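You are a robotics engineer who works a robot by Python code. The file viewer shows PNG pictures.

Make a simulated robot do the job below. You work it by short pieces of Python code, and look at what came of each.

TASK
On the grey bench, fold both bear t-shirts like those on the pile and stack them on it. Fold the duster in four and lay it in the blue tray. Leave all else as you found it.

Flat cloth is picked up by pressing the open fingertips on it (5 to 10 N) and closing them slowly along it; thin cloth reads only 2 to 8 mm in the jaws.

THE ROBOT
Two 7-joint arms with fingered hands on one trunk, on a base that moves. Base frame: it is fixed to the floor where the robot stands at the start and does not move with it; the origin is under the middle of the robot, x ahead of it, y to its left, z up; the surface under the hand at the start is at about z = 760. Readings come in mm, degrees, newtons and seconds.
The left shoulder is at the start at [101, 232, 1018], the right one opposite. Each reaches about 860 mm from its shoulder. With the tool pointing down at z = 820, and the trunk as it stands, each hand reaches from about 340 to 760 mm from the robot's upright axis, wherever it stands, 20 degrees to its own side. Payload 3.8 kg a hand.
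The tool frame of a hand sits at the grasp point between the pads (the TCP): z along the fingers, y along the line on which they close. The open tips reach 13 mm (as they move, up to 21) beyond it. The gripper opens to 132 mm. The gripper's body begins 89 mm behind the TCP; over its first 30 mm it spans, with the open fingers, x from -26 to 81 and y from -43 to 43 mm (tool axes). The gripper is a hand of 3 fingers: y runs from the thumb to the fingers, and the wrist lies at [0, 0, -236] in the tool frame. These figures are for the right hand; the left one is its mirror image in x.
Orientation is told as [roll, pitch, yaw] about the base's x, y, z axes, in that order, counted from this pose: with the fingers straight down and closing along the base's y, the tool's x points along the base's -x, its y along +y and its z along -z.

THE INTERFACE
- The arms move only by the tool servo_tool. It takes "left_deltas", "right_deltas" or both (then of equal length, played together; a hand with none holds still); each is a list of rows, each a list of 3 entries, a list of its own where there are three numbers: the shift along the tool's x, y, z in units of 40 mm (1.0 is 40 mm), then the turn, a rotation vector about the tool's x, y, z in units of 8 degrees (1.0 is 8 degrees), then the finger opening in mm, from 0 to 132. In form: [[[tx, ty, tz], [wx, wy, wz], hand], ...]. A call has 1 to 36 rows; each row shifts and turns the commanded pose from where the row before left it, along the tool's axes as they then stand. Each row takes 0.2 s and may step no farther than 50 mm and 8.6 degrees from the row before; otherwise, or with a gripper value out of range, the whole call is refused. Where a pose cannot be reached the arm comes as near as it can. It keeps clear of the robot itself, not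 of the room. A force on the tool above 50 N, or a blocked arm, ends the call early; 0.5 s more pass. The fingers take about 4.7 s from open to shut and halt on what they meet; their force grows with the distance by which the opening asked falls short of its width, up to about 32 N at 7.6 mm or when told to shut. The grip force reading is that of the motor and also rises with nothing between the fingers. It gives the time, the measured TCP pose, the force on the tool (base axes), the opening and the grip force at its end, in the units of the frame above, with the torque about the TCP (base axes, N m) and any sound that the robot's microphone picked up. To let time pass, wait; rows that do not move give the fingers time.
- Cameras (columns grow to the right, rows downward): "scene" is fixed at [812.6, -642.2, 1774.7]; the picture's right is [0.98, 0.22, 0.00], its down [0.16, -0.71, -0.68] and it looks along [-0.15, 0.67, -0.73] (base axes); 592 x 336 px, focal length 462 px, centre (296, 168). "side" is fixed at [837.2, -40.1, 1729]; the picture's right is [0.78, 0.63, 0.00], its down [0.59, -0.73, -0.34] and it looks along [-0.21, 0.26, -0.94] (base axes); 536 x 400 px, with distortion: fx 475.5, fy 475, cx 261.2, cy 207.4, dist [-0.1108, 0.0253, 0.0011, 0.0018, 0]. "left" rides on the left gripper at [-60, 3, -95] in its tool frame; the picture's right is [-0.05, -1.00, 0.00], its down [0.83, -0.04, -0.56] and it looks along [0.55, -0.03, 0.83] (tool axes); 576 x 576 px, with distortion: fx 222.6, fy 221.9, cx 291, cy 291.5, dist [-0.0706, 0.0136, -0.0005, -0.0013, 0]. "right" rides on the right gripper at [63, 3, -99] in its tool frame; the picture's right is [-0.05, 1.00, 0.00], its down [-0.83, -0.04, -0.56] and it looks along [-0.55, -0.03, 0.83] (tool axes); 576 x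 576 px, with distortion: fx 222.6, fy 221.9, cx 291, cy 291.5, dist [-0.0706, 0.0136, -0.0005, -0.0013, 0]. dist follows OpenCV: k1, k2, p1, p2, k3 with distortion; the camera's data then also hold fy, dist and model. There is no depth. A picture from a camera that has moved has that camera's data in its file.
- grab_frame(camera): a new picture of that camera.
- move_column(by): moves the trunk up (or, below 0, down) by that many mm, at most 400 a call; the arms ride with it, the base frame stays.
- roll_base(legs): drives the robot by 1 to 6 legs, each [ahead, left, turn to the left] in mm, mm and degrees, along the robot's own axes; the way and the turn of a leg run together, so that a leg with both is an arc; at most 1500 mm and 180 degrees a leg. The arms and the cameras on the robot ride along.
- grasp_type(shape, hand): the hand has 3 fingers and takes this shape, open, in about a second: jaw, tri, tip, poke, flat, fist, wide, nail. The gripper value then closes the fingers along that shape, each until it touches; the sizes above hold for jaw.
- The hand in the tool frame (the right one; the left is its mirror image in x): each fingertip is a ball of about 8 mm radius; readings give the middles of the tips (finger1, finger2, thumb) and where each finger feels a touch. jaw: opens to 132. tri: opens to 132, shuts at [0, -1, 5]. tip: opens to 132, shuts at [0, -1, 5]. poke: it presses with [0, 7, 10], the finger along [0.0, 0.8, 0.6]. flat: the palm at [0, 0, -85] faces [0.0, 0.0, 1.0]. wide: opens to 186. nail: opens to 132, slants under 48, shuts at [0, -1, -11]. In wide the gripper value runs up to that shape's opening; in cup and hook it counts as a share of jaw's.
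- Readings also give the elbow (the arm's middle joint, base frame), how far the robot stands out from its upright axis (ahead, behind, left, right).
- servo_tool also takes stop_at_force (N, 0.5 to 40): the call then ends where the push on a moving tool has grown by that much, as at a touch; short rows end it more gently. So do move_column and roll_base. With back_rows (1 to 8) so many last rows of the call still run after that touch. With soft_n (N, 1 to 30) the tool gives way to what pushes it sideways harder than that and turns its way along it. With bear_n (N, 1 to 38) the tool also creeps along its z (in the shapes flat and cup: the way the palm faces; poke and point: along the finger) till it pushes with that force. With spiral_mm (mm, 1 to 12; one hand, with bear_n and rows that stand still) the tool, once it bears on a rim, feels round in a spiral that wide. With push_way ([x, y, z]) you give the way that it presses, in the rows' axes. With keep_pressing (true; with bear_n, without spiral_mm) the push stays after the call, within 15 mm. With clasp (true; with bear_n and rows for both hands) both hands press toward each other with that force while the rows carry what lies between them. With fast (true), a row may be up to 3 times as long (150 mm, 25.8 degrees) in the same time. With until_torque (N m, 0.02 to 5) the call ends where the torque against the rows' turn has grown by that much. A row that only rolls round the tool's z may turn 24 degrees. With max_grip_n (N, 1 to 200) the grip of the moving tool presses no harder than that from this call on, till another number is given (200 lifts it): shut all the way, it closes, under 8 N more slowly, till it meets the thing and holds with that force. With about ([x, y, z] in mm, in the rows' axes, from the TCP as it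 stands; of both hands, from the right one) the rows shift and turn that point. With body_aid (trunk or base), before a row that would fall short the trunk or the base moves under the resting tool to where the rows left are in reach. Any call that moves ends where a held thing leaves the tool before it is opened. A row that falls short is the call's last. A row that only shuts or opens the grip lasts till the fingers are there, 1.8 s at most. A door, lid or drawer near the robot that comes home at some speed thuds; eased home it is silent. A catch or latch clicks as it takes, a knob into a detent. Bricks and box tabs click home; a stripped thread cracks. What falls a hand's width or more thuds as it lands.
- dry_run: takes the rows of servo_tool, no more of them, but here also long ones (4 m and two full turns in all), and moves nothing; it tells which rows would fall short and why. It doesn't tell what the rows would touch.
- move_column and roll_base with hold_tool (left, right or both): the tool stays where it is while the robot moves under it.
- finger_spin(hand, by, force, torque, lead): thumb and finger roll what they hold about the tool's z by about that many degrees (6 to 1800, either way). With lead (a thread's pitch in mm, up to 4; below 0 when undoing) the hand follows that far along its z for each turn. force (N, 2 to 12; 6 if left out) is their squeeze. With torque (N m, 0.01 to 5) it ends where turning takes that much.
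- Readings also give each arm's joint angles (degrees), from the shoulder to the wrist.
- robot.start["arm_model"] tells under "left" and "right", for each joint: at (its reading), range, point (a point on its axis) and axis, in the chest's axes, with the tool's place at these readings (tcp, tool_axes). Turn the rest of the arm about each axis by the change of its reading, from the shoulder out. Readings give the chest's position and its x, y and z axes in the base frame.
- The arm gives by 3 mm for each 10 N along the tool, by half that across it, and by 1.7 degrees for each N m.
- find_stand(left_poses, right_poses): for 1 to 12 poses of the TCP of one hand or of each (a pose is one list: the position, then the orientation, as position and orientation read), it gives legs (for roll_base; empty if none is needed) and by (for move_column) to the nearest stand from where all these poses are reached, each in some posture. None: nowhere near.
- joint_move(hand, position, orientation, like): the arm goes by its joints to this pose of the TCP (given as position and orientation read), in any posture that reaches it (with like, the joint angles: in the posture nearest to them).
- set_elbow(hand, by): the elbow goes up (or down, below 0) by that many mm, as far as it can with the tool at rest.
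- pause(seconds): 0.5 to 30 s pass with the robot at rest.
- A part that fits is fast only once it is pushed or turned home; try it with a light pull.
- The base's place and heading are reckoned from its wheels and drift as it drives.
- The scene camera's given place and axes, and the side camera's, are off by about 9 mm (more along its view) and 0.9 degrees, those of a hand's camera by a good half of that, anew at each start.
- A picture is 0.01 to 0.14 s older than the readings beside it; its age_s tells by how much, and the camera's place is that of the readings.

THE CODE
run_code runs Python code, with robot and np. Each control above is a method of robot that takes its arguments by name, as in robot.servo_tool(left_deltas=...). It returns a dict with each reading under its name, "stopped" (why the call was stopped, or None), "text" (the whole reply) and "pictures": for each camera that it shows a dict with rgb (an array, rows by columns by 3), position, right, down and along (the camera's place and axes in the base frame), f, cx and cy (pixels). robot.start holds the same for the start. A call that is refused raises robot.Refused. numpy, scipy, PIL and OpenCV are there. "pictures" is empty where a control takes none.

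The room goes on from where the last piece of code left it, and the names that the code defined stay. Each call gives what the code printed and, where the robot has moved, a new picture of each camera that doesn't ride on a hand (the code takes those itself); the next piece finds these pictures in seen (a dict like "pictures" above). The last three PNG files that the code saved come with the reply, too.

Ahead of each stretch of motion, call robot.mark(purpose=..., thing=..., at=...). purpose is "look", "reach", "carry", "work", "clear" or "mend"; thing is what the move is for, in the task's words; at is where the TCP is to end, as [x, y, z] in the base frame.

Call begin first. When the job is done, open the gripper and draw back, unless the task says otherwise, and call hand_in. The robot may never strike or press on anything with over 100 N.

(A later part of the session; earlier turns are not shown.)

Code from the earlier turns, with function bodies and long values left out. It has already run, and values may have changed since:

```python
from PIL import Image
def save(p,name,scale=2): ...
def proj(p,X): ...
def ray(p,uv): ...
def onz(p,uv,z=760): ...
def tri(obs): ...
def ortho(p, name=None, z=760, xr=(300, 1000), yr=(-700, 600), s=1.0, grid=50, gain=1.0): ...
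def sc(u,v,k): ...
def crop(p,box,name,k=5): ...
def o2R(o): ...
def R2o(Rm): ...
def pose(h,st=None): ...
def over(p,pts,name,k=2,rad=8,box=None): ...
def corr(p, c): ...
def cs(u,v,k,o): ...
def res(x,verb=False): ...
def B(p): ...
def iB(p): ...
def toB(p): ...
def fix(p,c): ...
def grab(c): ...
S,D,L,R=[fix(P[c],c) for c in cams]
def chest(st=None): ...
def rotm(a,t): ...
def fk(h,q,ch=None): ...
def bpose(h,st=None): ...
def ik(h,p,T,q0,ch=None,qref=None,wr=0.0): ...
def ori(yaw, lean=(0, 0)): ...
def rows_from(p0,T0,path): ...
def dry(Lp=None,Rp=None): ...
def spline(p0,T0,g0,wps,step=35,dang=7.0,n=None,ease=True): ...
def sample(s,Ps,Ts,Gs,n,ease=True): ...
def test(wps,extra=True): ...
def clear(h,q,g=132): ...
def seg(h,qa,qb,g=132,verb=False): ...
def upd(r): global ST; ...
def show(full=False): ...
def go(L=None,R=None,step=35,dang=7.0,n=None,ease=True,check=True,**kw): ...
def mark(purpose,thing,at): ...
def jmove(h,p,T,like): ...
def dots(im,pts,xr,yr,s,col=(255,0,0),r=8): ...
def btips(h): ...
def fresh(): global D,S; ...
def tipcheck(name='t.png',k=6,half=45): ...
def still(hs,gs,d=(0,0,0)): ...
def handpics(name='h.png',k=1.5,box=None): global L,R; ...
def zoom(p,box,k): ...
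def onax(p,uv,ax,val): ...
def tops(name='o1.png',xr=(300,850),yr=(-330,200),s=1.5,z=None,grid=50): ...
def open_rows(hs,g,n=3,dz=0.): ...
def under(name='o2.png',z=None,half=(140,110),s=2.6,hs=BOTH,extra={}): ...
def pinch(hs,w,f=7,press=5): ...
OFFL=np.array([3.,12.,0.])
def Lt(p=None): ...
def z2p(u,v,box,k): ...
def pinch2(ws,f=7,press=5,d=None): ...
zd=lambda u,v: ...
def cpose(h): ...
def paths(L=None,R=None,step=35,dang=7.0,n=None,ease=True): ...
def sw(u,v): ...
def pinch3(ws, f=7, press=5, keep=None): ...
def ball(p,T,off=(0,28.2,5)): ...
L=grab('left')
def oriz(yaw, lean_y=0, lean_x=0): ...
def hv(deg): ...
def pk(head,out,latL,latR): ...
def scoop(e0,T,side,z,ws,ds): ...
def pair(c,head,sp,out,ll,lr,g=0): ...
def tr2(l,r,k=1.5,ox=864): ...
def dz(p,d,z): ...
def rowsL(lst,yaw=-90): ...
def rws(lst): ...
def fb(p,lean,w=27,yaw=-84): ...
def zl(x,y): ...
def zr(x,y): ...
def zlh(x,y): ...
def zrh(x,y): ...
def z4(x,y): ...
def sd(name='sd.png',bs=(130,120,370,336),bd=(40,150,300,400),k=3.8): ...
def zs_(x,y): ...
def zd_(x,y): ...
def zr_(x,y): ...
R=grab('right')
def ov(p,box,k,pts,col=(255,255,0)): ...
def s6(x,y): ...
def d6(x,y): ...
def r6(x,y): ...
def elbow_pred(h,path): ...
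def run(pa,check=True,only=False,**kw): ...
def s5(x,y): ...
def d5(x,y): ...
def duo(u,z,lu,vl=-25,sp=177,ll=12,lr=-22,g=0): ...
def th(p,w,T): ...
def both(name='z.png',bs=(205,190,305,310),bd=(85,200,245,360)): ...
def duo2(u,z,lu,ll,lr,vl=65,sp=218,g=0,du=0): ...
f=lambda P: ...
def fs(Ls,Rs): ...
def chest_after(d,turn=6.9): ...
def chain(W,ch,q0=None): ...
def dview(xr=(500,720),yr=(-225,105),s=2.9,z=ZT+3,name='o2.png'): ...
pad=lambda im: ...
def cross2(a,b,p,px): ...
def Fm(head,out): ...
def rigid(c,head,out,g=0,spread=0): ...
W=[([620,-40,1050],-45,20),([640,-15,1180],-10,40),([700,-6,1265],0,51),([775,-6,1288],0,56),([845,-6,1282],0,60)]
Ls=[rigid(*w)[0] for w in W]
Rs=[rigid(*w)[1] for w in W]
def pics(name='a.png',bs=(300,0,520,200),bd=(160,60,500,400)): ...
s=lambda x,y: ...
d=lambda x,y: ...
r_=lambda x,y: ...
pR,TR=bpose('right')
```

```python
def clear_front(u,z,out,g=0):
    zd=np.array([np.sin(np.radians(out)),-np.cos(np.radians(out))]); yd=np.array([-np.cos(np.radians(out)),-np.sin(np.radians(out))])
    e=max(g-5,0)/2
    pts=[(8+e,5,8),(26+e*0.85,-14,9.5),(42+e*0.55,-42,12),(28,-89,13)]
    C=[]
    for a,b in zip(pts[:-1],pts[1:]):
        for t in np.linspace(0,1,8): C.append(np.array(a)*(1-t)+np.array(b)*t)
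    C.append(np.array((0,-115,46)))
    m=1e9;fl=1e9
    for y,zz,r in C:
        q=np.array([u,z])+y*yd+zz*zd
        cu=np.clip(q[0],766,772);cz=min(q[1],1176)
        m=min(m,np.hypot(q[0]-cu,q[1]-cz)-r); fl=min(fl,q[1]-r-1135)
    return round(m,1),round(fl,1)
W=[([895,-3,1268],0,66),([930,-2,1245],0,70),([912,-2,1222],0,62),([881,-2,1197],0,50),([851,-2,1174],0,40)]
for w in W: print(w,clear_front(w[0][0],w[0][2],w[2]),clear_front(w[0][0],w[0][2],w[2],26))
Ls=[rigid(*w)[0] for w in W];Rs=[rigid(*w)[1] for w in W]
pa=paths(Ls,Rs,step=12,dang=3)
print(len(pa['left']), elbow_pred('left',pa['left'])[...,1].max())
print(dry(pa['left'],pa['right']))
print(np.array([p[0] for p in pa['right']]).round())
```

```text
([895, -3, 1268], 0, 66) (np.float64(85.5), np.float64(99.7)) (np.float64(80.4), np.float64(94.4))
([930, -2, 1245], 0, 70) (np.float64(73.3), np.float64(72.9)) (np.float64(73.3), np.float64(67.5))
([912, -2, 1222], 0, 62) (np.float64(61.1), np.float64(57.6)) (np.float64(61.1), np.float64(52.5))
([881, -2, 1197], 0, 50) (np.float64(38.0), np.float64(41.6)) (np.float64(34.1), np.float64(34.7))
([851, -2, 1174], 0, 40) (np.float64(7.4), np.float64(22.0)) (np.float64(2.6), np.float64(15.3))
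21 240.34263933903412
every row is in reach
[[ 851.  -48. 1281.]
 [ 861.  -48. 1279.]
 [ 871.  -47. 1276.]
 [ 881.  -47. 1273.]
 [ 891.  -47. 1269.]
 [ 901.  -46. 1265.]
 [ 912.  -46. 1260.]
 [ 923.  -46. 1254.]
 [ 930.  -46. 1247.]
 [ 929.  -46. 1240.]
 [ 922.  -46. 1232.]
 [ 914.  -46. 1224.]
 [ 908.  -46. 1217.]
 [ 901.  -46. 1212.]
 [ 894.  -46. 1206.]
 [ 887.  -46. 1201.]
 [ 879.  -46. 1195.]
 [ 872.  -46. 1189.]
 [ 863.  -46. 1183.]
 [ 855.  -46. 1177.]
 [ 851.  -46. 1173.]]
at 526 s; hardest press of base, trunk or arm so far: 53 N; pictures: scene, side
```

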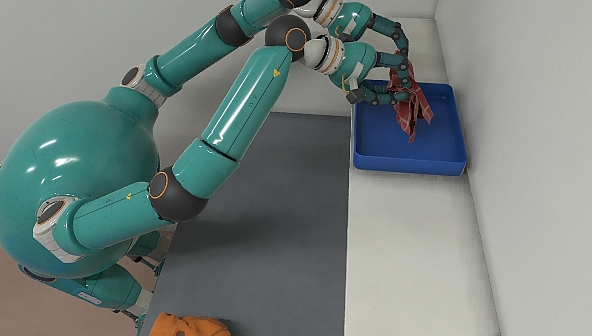

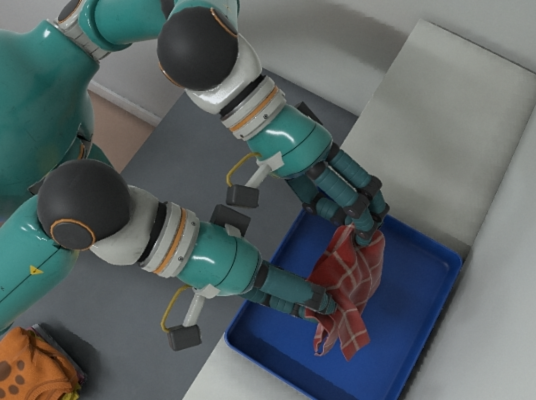

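```python
W=[([895,-3,1268],0,66),([931,-2,1248],0,70),([911,-2,1226],0,62),([880,-2,1200],0,50),([852,-2,1177],0,41)]
Ls=[rigid(*w)[0] for w in W];Rs=[rigid(*w)[1] for w in W]
mark('carry','duster',[852,-2,1177])
r=go(Ls,Rs,step=12,dang=3)
show()
fresh();handpics('h.png',1.5)
pics('a.png',(320,40,500,200),(200,120,500,400))
```

```text
left [ 848.8   28.7 1177.1] yaw -88.5 lean [-40.8   8.6] open 8.2 gf 31.8 F [-0.1 -2.9  1. ] q [148.  37. -63.  45.  76. -87.  39.] el [ 505.  224. 1186.]
right [ 851.8  -44.5 1176.5] yaw 88.3 lean [-40.2 -13.3] open 8.0 gf 32.1 F [ 1.   2.  -0.7] q [ 146.   38.  -61.   46.   78.  -84. -143.] el [ 505. -251. 1179.]
stopped None t 530.7 chest [177.0, 13.4, 1011.1]
at 531 s; hardest press of base, trunk or arm so far: 53 N; pictures: scene, side, h.png, a.png
```

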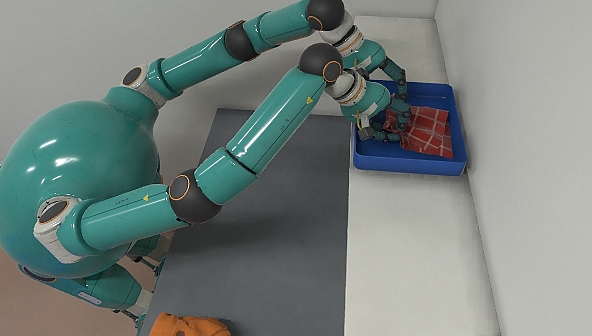

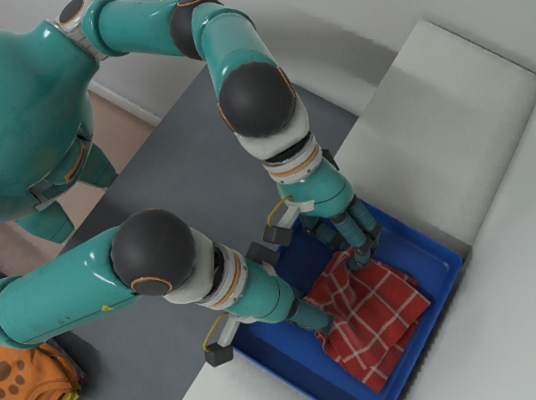

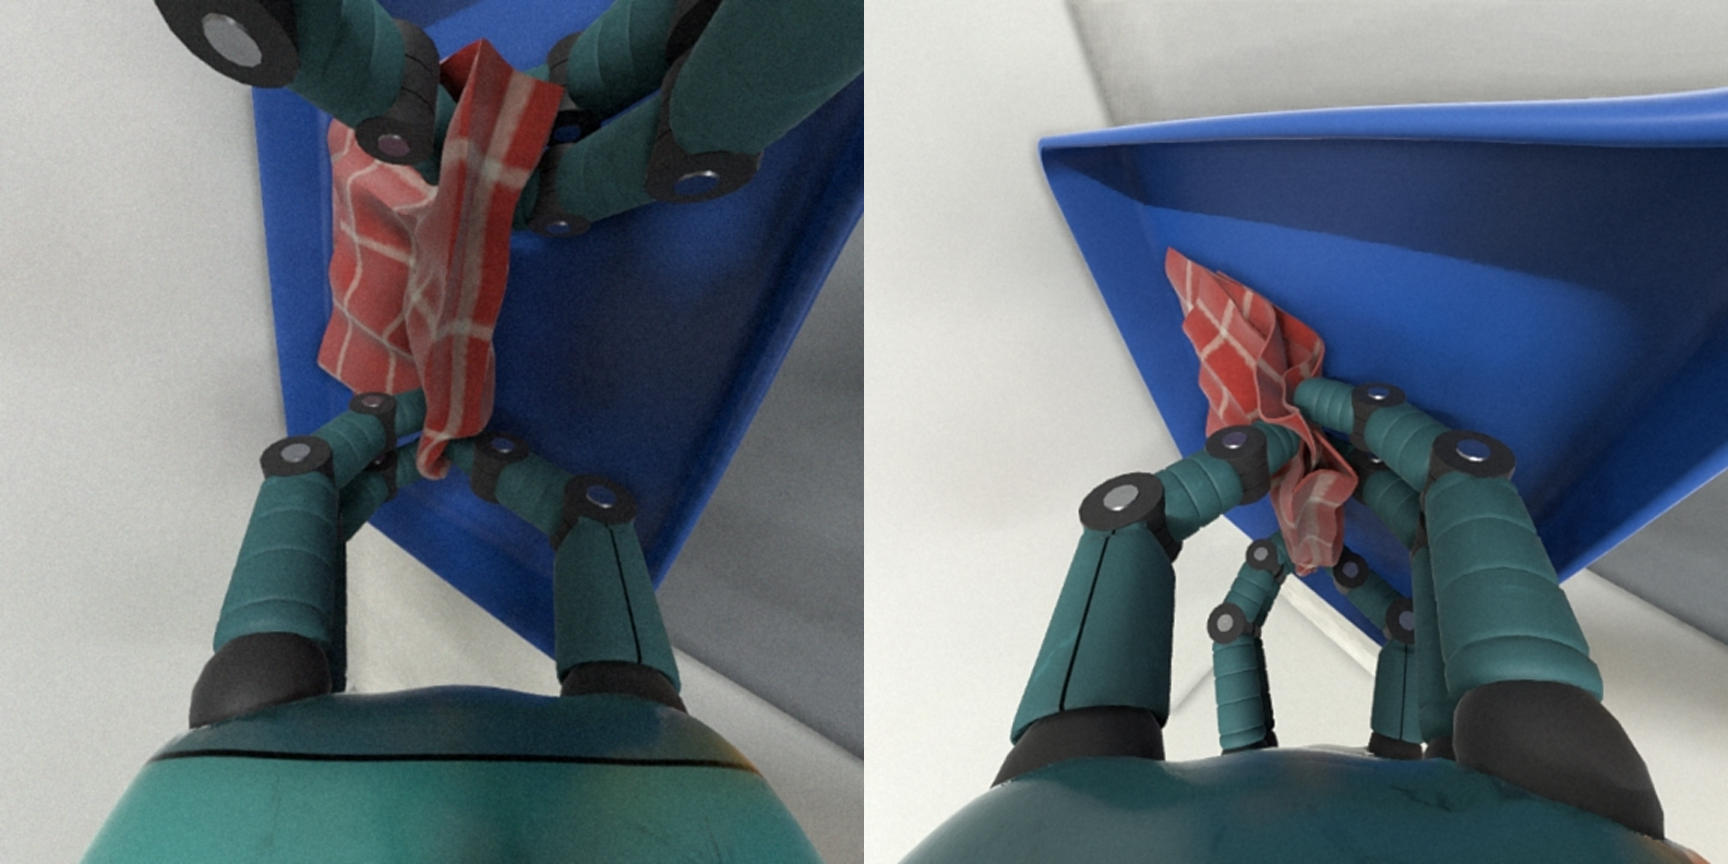

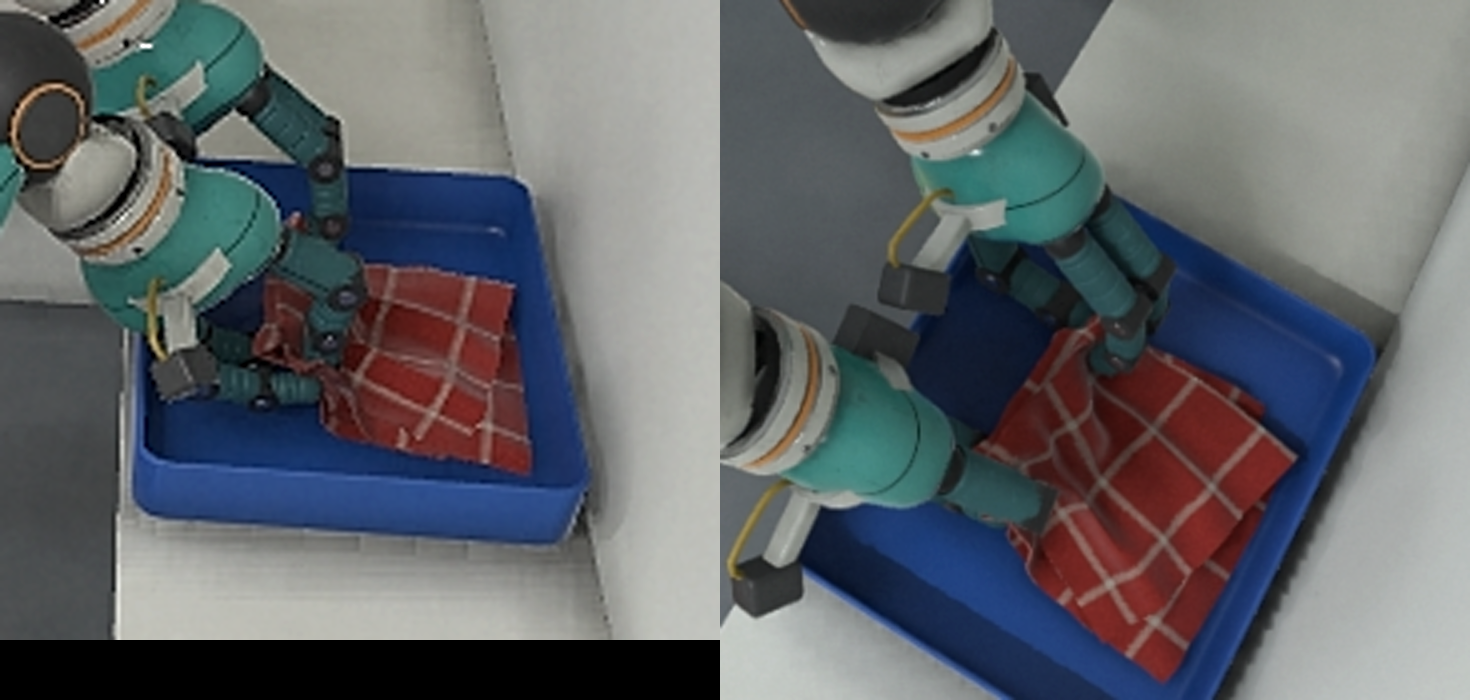

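```python
W=[([848,-2,1183],0,41,17,2),([838,-2,1195],0,43,25,8),([820,-2,1205],0,45,26,16),([795,-2,1224],0,47,28,26),([765,-2,1255],0,49,34,44)]
Ls=[rigid(*w)[0] for w in W];Rs=[rigid(*w)[1] for w in W]
pa=paths(Ls,Rs,step=7,dang=3)
for p,T,g in pa['right']:
    o=np.degrees(np.arctan2(T[0,2],-T[2,2])); print(p.round(),round(o),round(g),clear_front(p[0],p[2],o,g)[0])
print(dry(pa['left'],pa['right']))
```

```text
[ 850.  -45. 1179.] 41 7 7.5
[ 847.  -47. 1184.] 41 18 3.8
[ 843.  -48. 1189.] 42 21 3.4
[ 839.  -49. 1194.] 43 24 4.5
[ 834.  -51. 1197.] 44 25 5.5
[ 828.  -52. 1200.] 44 26 6.0
[ 823.  -53. 1203.] 45 26 6.6
[ 817.  -54. 1206.] 45 26 8.0
[ 812.  -55. 1210.] 46 27 9.6
[ 807.  -56. 1213.] 46 27 12.1
[ 802.  -57. 1217.] 47 27 15.6
[ 797.  -58. 1221.] 47 28 19.3
[ 793.  -59. 1225.] 47 28 23.1
[ 788.  -60. 1230.] 48 29 27.0
[ 784.  -61. 1234.] 48 30 31.0
[ 779.  -63. 1238.] 48 31 35.1
[ 775.  -64. 1243.] 48 32 39.4
[ 771.  -65. 1247.] 49 33 43.9
[ 767.  -67. 1252.] 49 34 48.8
[ 765.  -68. 1254.] 49 34 51.4
every row is in reach
at 531 s; hardest press of base, trunk or arm so far: 53 N; pictures: scene, side
```

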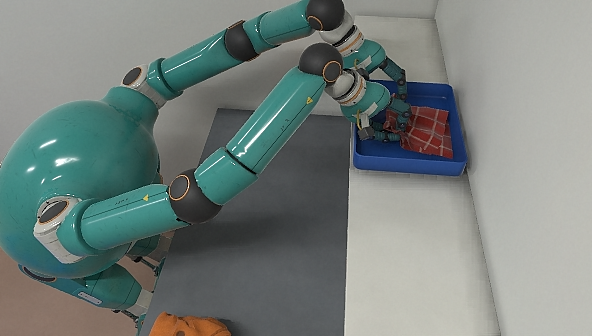

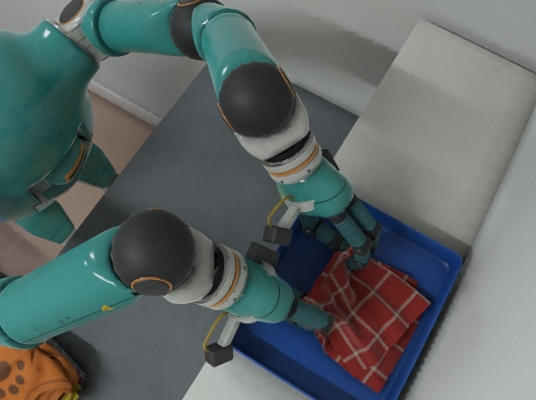

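```python
for z in (1170,1176,1182):
    print(z,[onz(R,((uv[0]-864)/1.5,uv[1]/1.5),z).round() for uv in [(1562,582),(1640,530),(1724,473),(1690,452),(1724,425)]])
    print(z,[(onz(L,((uv[0])/1.5,uv[1]/1.5),z)).round() for uv in [(657,592),(760,410),(860,218),(740,400),(860,165)]])
Image.fromarray(np.hstack([np.clip(zoom(L,(350,60,576,420),3)*1.5,0,255).astype(np.uint8),np.clip(zoom(R,(350,60,576,420),3)*1.3,0,255).astype(np.uint8)])).save('a.png')
```

```text
1170 [array([ 764.,  -36., 1170.]), array([ 763.,  -66., 1170.]), array([ 763.,  -86., 1170.]), array([ 768.,  -87., 1170.]), array([ 768.,  -94., 1170.])]
1170 [array([ 768.,   54., 1170.]), array([ 766.,   -7., 1170.]), array([ 765.,  -44., 1170.]), array([ 770.,   -8., 1170.]), array([ 768.,  -52., 1170.])]
1176 [array([ 767.,  -45., 1176.]), array([ 766.,  -72., 1176.]), array([ 766.,  -90., 1176.]), array([ 771.,  -91., 1176.]), array([ 771.,  -97., 1176.])]
1176 [array([ 769.,   50., 1176.]), array([ 767.,   -8., 1176.]), array([ 766.,  -43., 1176.]), array([ 771.,   -9., 1176.]), array([ 769.,  -51., 1176.])]
1182 [array([ 769.,  -54., 1182.]), array([ 769.,  -78., 1182.]), array([ 769.,  -94., 1182.]), array([ 773.,  -95., 1182.]), array([ 773., -100., 1182.])]
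1182 [array([ 770.,   45., 1182.]), array([ 767.,   -9., 1182.]), array([ 767.,  -42., 1182.]), array([ 771.,  -10., 1182.]), array([ 770.,  -49., 1182.])]
at 531 s; hardest press of base, trunk or arm so far: 53 N; pictures: a.png
```

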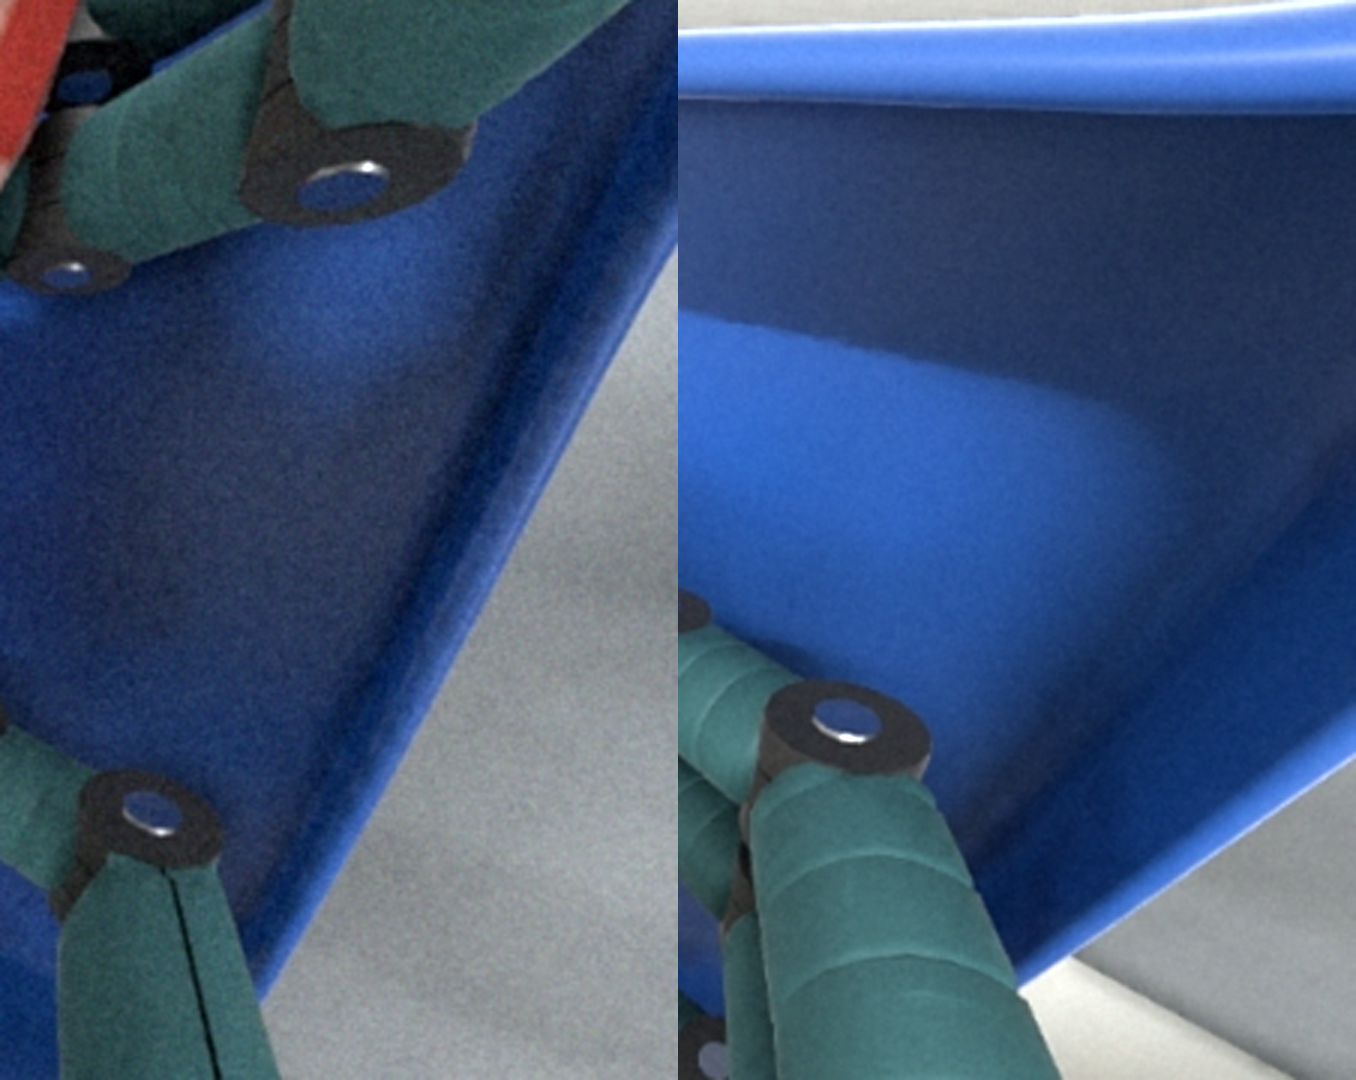

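```python
W=[([850,-2,1184],0,41,17,2),([841,-2,1197],0,43,25,8),([823,-2,1208],0,45,26,16),([797,-2,1226],0,47,28,26),([765,-2,1257],0,49,34,44)]
Ls=[rigid(*w)[0] for w in W];Rs=[rigid(*w)[1] for w in W]
Ls=[(p+np.array([2.5,0,0]),T,g) for p,T,g in Ls]
pa=paths(Ls,Rs,step=7,dang=3)
print(min(clear_front(p[0],p[2],np.degrees(np.arctan2(T[0,2],-T[2,2])),g)[0] for h in pa for p,T,g in pa[h]))
mark('clear','duster',[765,-2,1257])
r=run(pa)
show()
fresh();handpics('h.png',1.5)
pics('a.png',(320,40,500,200),(200,120,500,400))
```

```text
6.4
left [ 764.3   52.2 1257.2] yaw -88.4 lean [-48.2   7.9] open 31.0 gf 0.1 F [0.  0.2 0.4] q [154.  49. -62.  68.  76. -94.  49.] el [ 477.  284. 1218.]
right [ 764.3  -67.8 1256.9] yaw 88.0 lean [-47.3 -13. ] open 31.9 gf 0.1 F [ 1.8 -1.3 -0.4] q [ 152.   50.  -59.   69.   79.  -91. -132.] el [ 476. -314. 1210.]
stopped None t 535.0 chest [177.1, 13.6, 1010.7]
at 535 s; hardest press of base, trunk or arm so far: 53 N; pictures: scene, side, h.png, a.png
```

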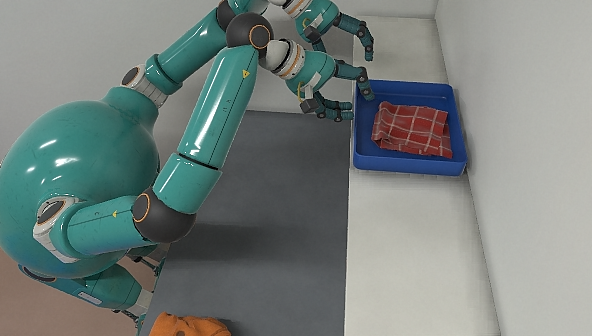

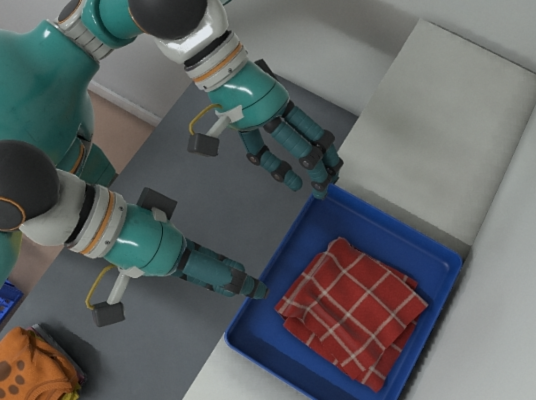

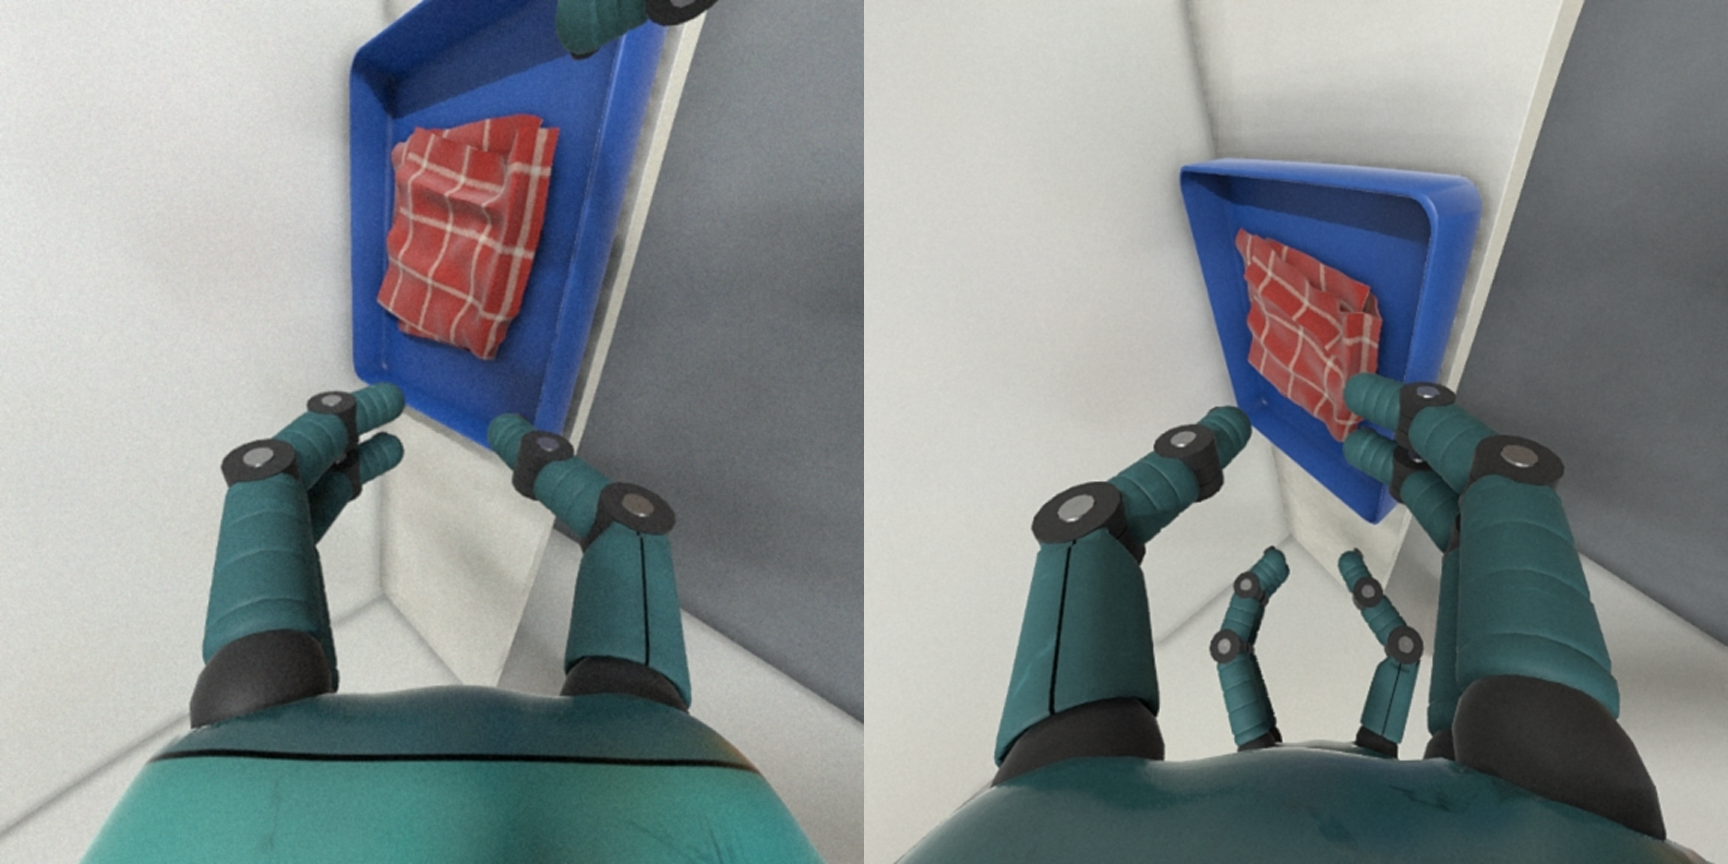

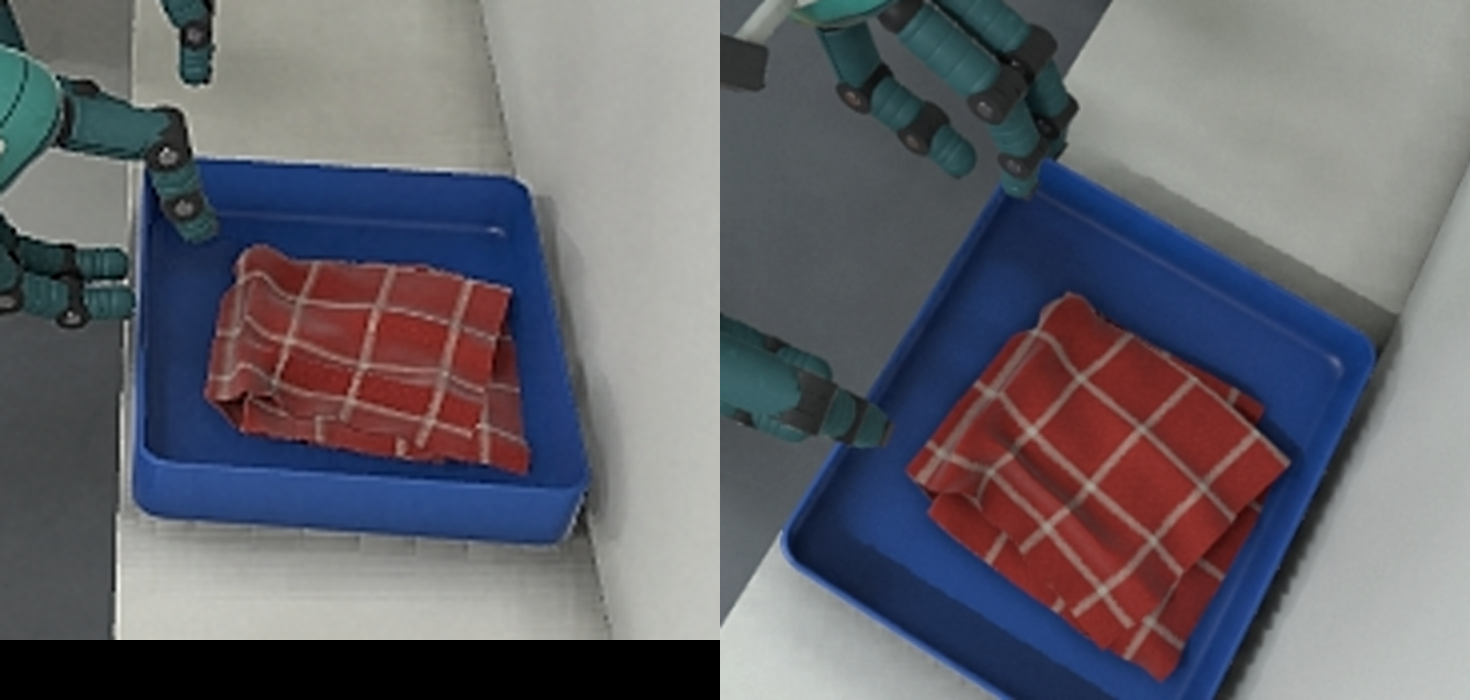

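```python
Image.fromarray(np.hstack([zoom(D,(265,225,445,400),5)[:875],np.pad(zoom(S,(362,88,462,168),10),((0,75),(0,0),(0,0)))])).save('a.png')
Image.fromarray(np.hstack([zoom(L,(230,60,400,260),5),zoom(R,(220,130,390,330),5)])).save('b.png')
```

```text
at 535 s; hardest press of base, trunk or arm so far: 53 N; pictures: a.png, b.png
```

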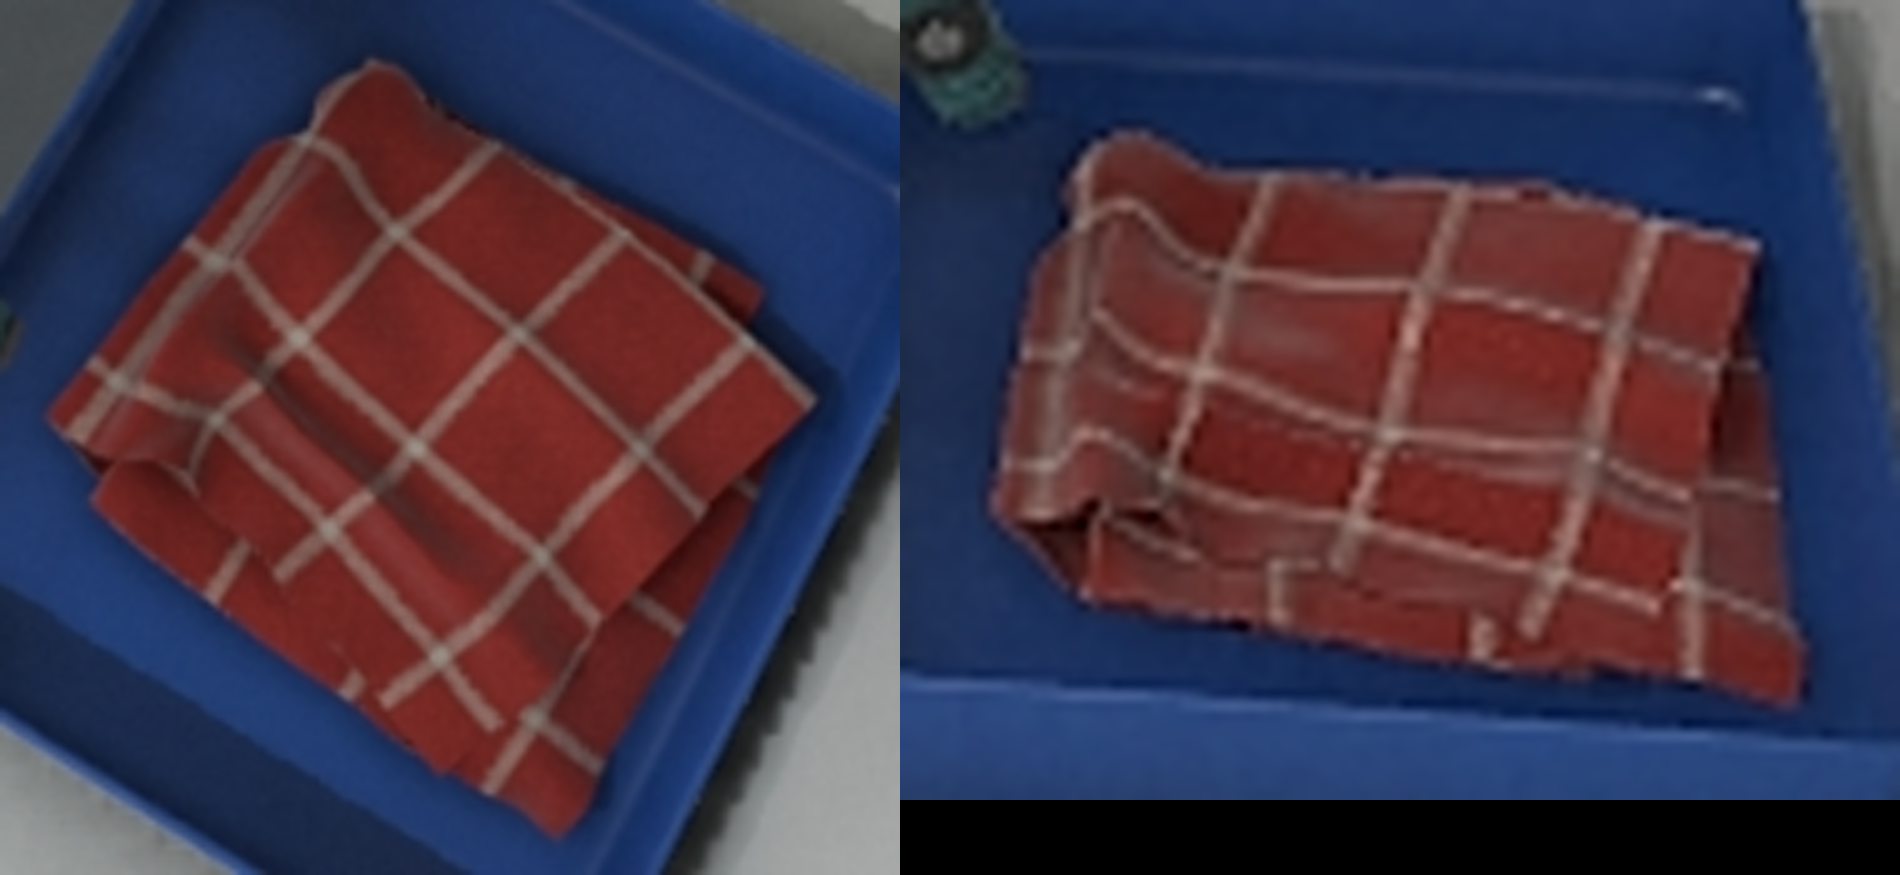

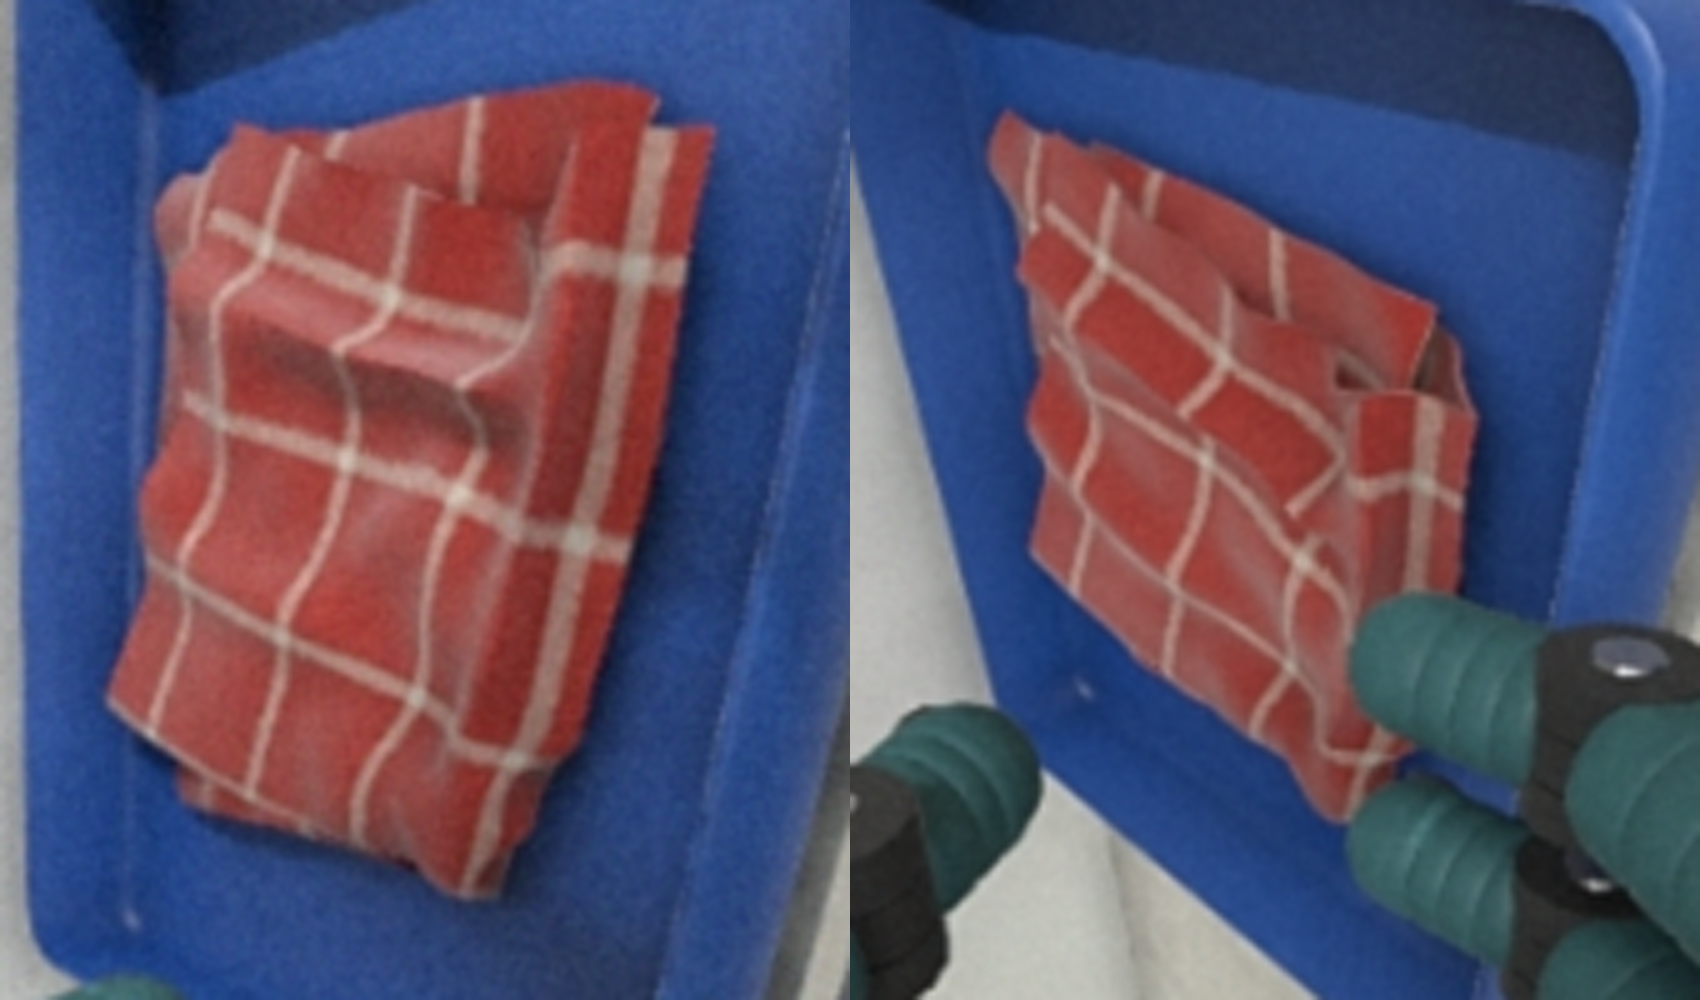

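```python
d=lambda x,y:(265+x/5,225+y/5); s=lambda x,y:(362+(x-900)/10,88+y/10); l=lambda x,y:(230+x/5,60+y/5); r_=lambda x,y:(220+(x-850)/5,130+y/5)
P={'crest R':[(D,d(118,383)),(S,s(1050,465)),(R,r_(1423,485))],
'crest M':[(D,d(218,262)),(S,s(1068,352))],
'crest L':[(D,d(308,138)),(S,s(1085,220)),(R,r_(1365,757))],
'a1':[(D,d(397,232)),(S,s(1232,270)),(R,r_(1292,668))],
'a2':[(D,d(298,338)),(S,s(1205,372)),(R,r_(1303,563))],
'a3':[(D,d(215,420)),(S,s(1170,478)),(R,r_(1340,457))],
'b1':[(D,d(518,333)),(S,s(1425,290)),(R,r_(1172,588))],
'b2':[(D,d(413,448)),(S,s(1388,435)),(R,r_(1210,458))],
'b3':[(D,d(327,528)),(S,s(1355,520)),(R,r_(1224,362))],
'c1':[(D,d(642,447)),(S,s(1618,335)),(R,r_(1084,500))],
'c2':[(D,d(543,553)),(S,s(1592,455)),(R,r_(1096,395))],
'c3':[(D,d(440,658)),(S,s(1557,575)),(R,r_(1103,260))],
'far L corner':[(D,d(817,402)),(S,s(1760,243)),(R,r_(1032,552))],
'far R corner':[(D,d(558,838)),(S,s(1793,710)),(R,r_(1007,110))],
'near R corner':[(D,d(92,500)),(S,s(1085,600)),(R,r_(1437,303))],
'near R top':[(D,d(47,418)),(S,s(992,515)),(R,r_(1476,415))],
'near L':[(D,d(375,60)),(S,s(1125,130))]}
for k,o in P.items():
    X,e=tri(o); print(k,X.round(),np.abs(e).max())
tops('o1.png',(740,1000),(-150,140),3,z=1142)
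```

```text
crest R [ 811.  -45. 1160.] 2.1
crest M [ 816.   -5. 1152.] 0.1
crest L [ 820.   30. 1161.] 2.1
a1 [ 850.   23. 1156.] 1.6
a2 [ 842.  -13. 1160.] 1.8
a3 [ 835.  -40. 1156.] 2.5
b1 [ 887.   14. 1162.] 1.7
b2 [ 879.  -21. 1153.] 1.7
b3 [ 871.  -49. 1155.] 1.8
c1 [ 926.    6. 1160.] 1.4
c2 [ 917.  -27. 1157.] 1.5
c3 [ 908.  -62. 1156.] 1.7
far L corner [ 957.   36. 1161.] 1.4
far R corner [ 952.  -83. 1146.] 2.0
near R corner [ 819.  -72. 1149.] 2.2
near R top [ 800.  -62. 1161.] 2.4
near L [ 826.   58. 1160.] 1.2
at 535 s; hardest press of base, trunk or arm so far: 53 N; pictures: o1.png
```

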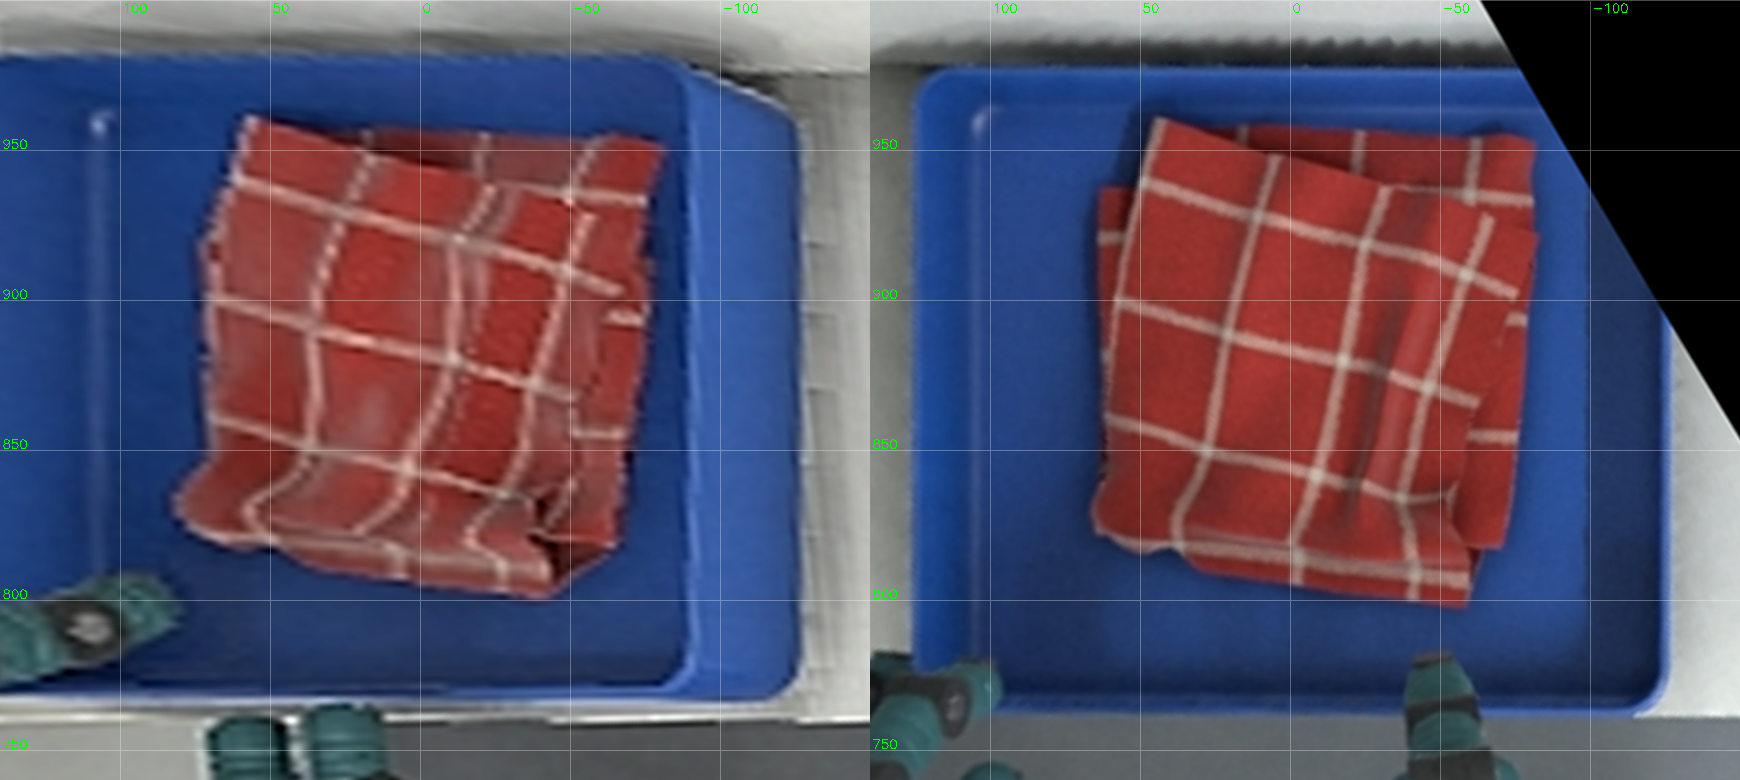

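```python
W=[([705,-4,1240],0,47,70,70),([635,-8,1150],0,38,110,100),([600,-10,1070],0,30,130,120)]
Ls=[rigid(*w)[0] for w in W];Rs=[rigid(*w)[1] for w in W]
pa=paths(Ls,Rs,n=19)
print(elbow_pred('left',pa['left'])[...,1].max())
print(dry(pa['left'],pa['right']))
for p,T,g in pa['left'][::2]: print(p.round(),round(g),(p+T@np.array([0,g/2+17,13])).round(),(p+T@np.array([0,-g/2-17,13])).round())
```

```text
402.02269255908027
every row is in reach
[ 756.   54. 1256.] 38 [ 790.   52. 1275.] [ 742.   51. 1221.]
[ 726.   59. 1250.] 54 [ 765.   58. 1274.] [ 706.   56. 1208.]
[ 701.   63. 1239.] 71 [ 746.   62. 1268.] [ 674.   60. 1192.]
[ 679.   66. 1222.] 81 [ 729.   65. 1253.] [ 647.   63. 1173.]
[ 661.   69. 1198.] 91 [ 716.   68. 1231.] [ 623.   66. 1147.]
[ 644.   72. 1171.] 102 [ 704.   71. 1205.] [ 600.   69. 1118.]
[ 629.   74. 1145.] 111 [ 695.   74. 1179.] [ 579.   71. 1091.]
[ 616.   77. 1119.] 118 [ 686.   76. 1151.] [ 560.   74. 1065.]
[ 604.   80. 1091.] 125 [ 679.   79. 1122.] [ 543.   77. 1039.]
[ 597.   82. 1070.] 130 [ 674.   81. 1099.] [ 532.   79. 1018.]
at 535 s; hardest press of base, trunk or arm so far: 53 N; pictures: scene, side
```

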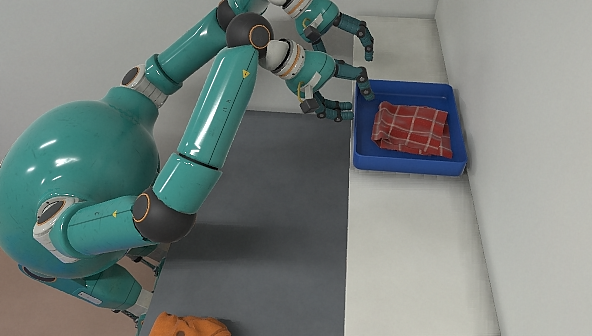

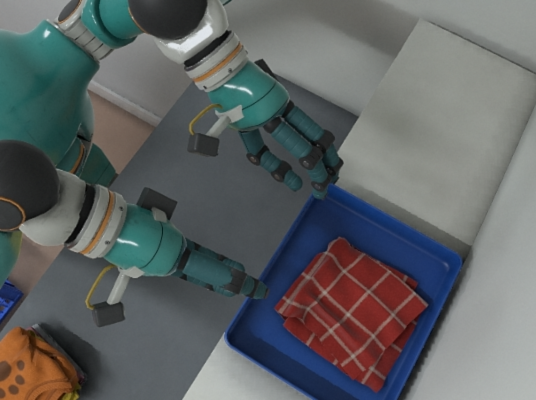

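```python
W=[([705,-18,1235],0,42,65,56),([650,-36,1165],0,30,100,70),([620,-46,1105],0,22,125,80)]
Ls=[rigid(*w)[0] for w in W];Rs=[rigid(*w)[1] for w in W]
pa=paths(Ls,Rs,n=18)
e=elbow_pred('left',pa['left'])[...,1].max();print(e)
t=dry(pa['left'],pa['right']);print(t)
for p,T,g in pa['left'][::2]: print(p.round(),round(g),(p+T@np.array([0,g/2+17,13])).round(),(p+T@np.array([0,-g/2-17,13])).round())
if e<365 and 'every row' in t:
    mark('clear','duster',[620,-46,1105])
    r=run(pa); show()
    fresh(); handpics('h.png',1.5)
    Image.fromarray(np.hstack([zoom(D,(0,240,160,400),5),zoom(S,(110,236,270,336),8)[:,:1100]])).save('a.png')
```

```text
332.25937740836713
every row is in reach
[ 757.   51. 1256.] 37 [ 791.   50. 1274.] [ 743.   49. 1221.]
[ 730.   47. 1249.] 49 [ 769.   46. 1269.] [ 710.   44. 1210.]
[ 707.   43. 1238.] 62 [ 751.   42. 1261.] [ 680.   40. 1196.]
[ 688.   39. 1224.] 73 [ 737.   38. 1247.] [ 655.   36. 1180.]
[ 671.   36. 1203.] 83 [ 726.   35. 1227.] [ 631.   33. 1159.]
[ 656.   33. 1181.] 93 [ 717.   32. 1203.] [ 609.   30. 1136.]
[ 643.   30. 1158.] 103 [ 709.   29. 1180.] [ 589.   27. 1114.]
[ 630.   28. 1135.] 113 [ 702.   27. 1155.] [ 570.   25. 1092.]
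[ 619.   26. 1111.] 123 [ 697.   25. 1129.] [ 552.   23. 1069.]
left [ 616.2   25.5 1105.4] yaw -89.1 lean [-21.4   8.5] open 124.6 gf 0.0 F [0.  0.2 0.5] q [ 147.   55.  -62.   96.  103. -102.   78.] el [ 485.  324. 1189.]
right [ 620.1 -130.4 1104.4] yaw 88.8 lean [-21.9 -12.8] open 123.8 gf 0.0 F [ 1.1 -1.3 -0.1] q [ 138.   70.  -53.  103.  105. -101. -110.] el [ 457. -422. 1154.]
stopped None t 539.1 chest [177.1, 13.4, 1010.6]
at 539 s; hardest press of base, trunk or arm so far: 53 N; pictures: scene, side, h.png, a.png
```

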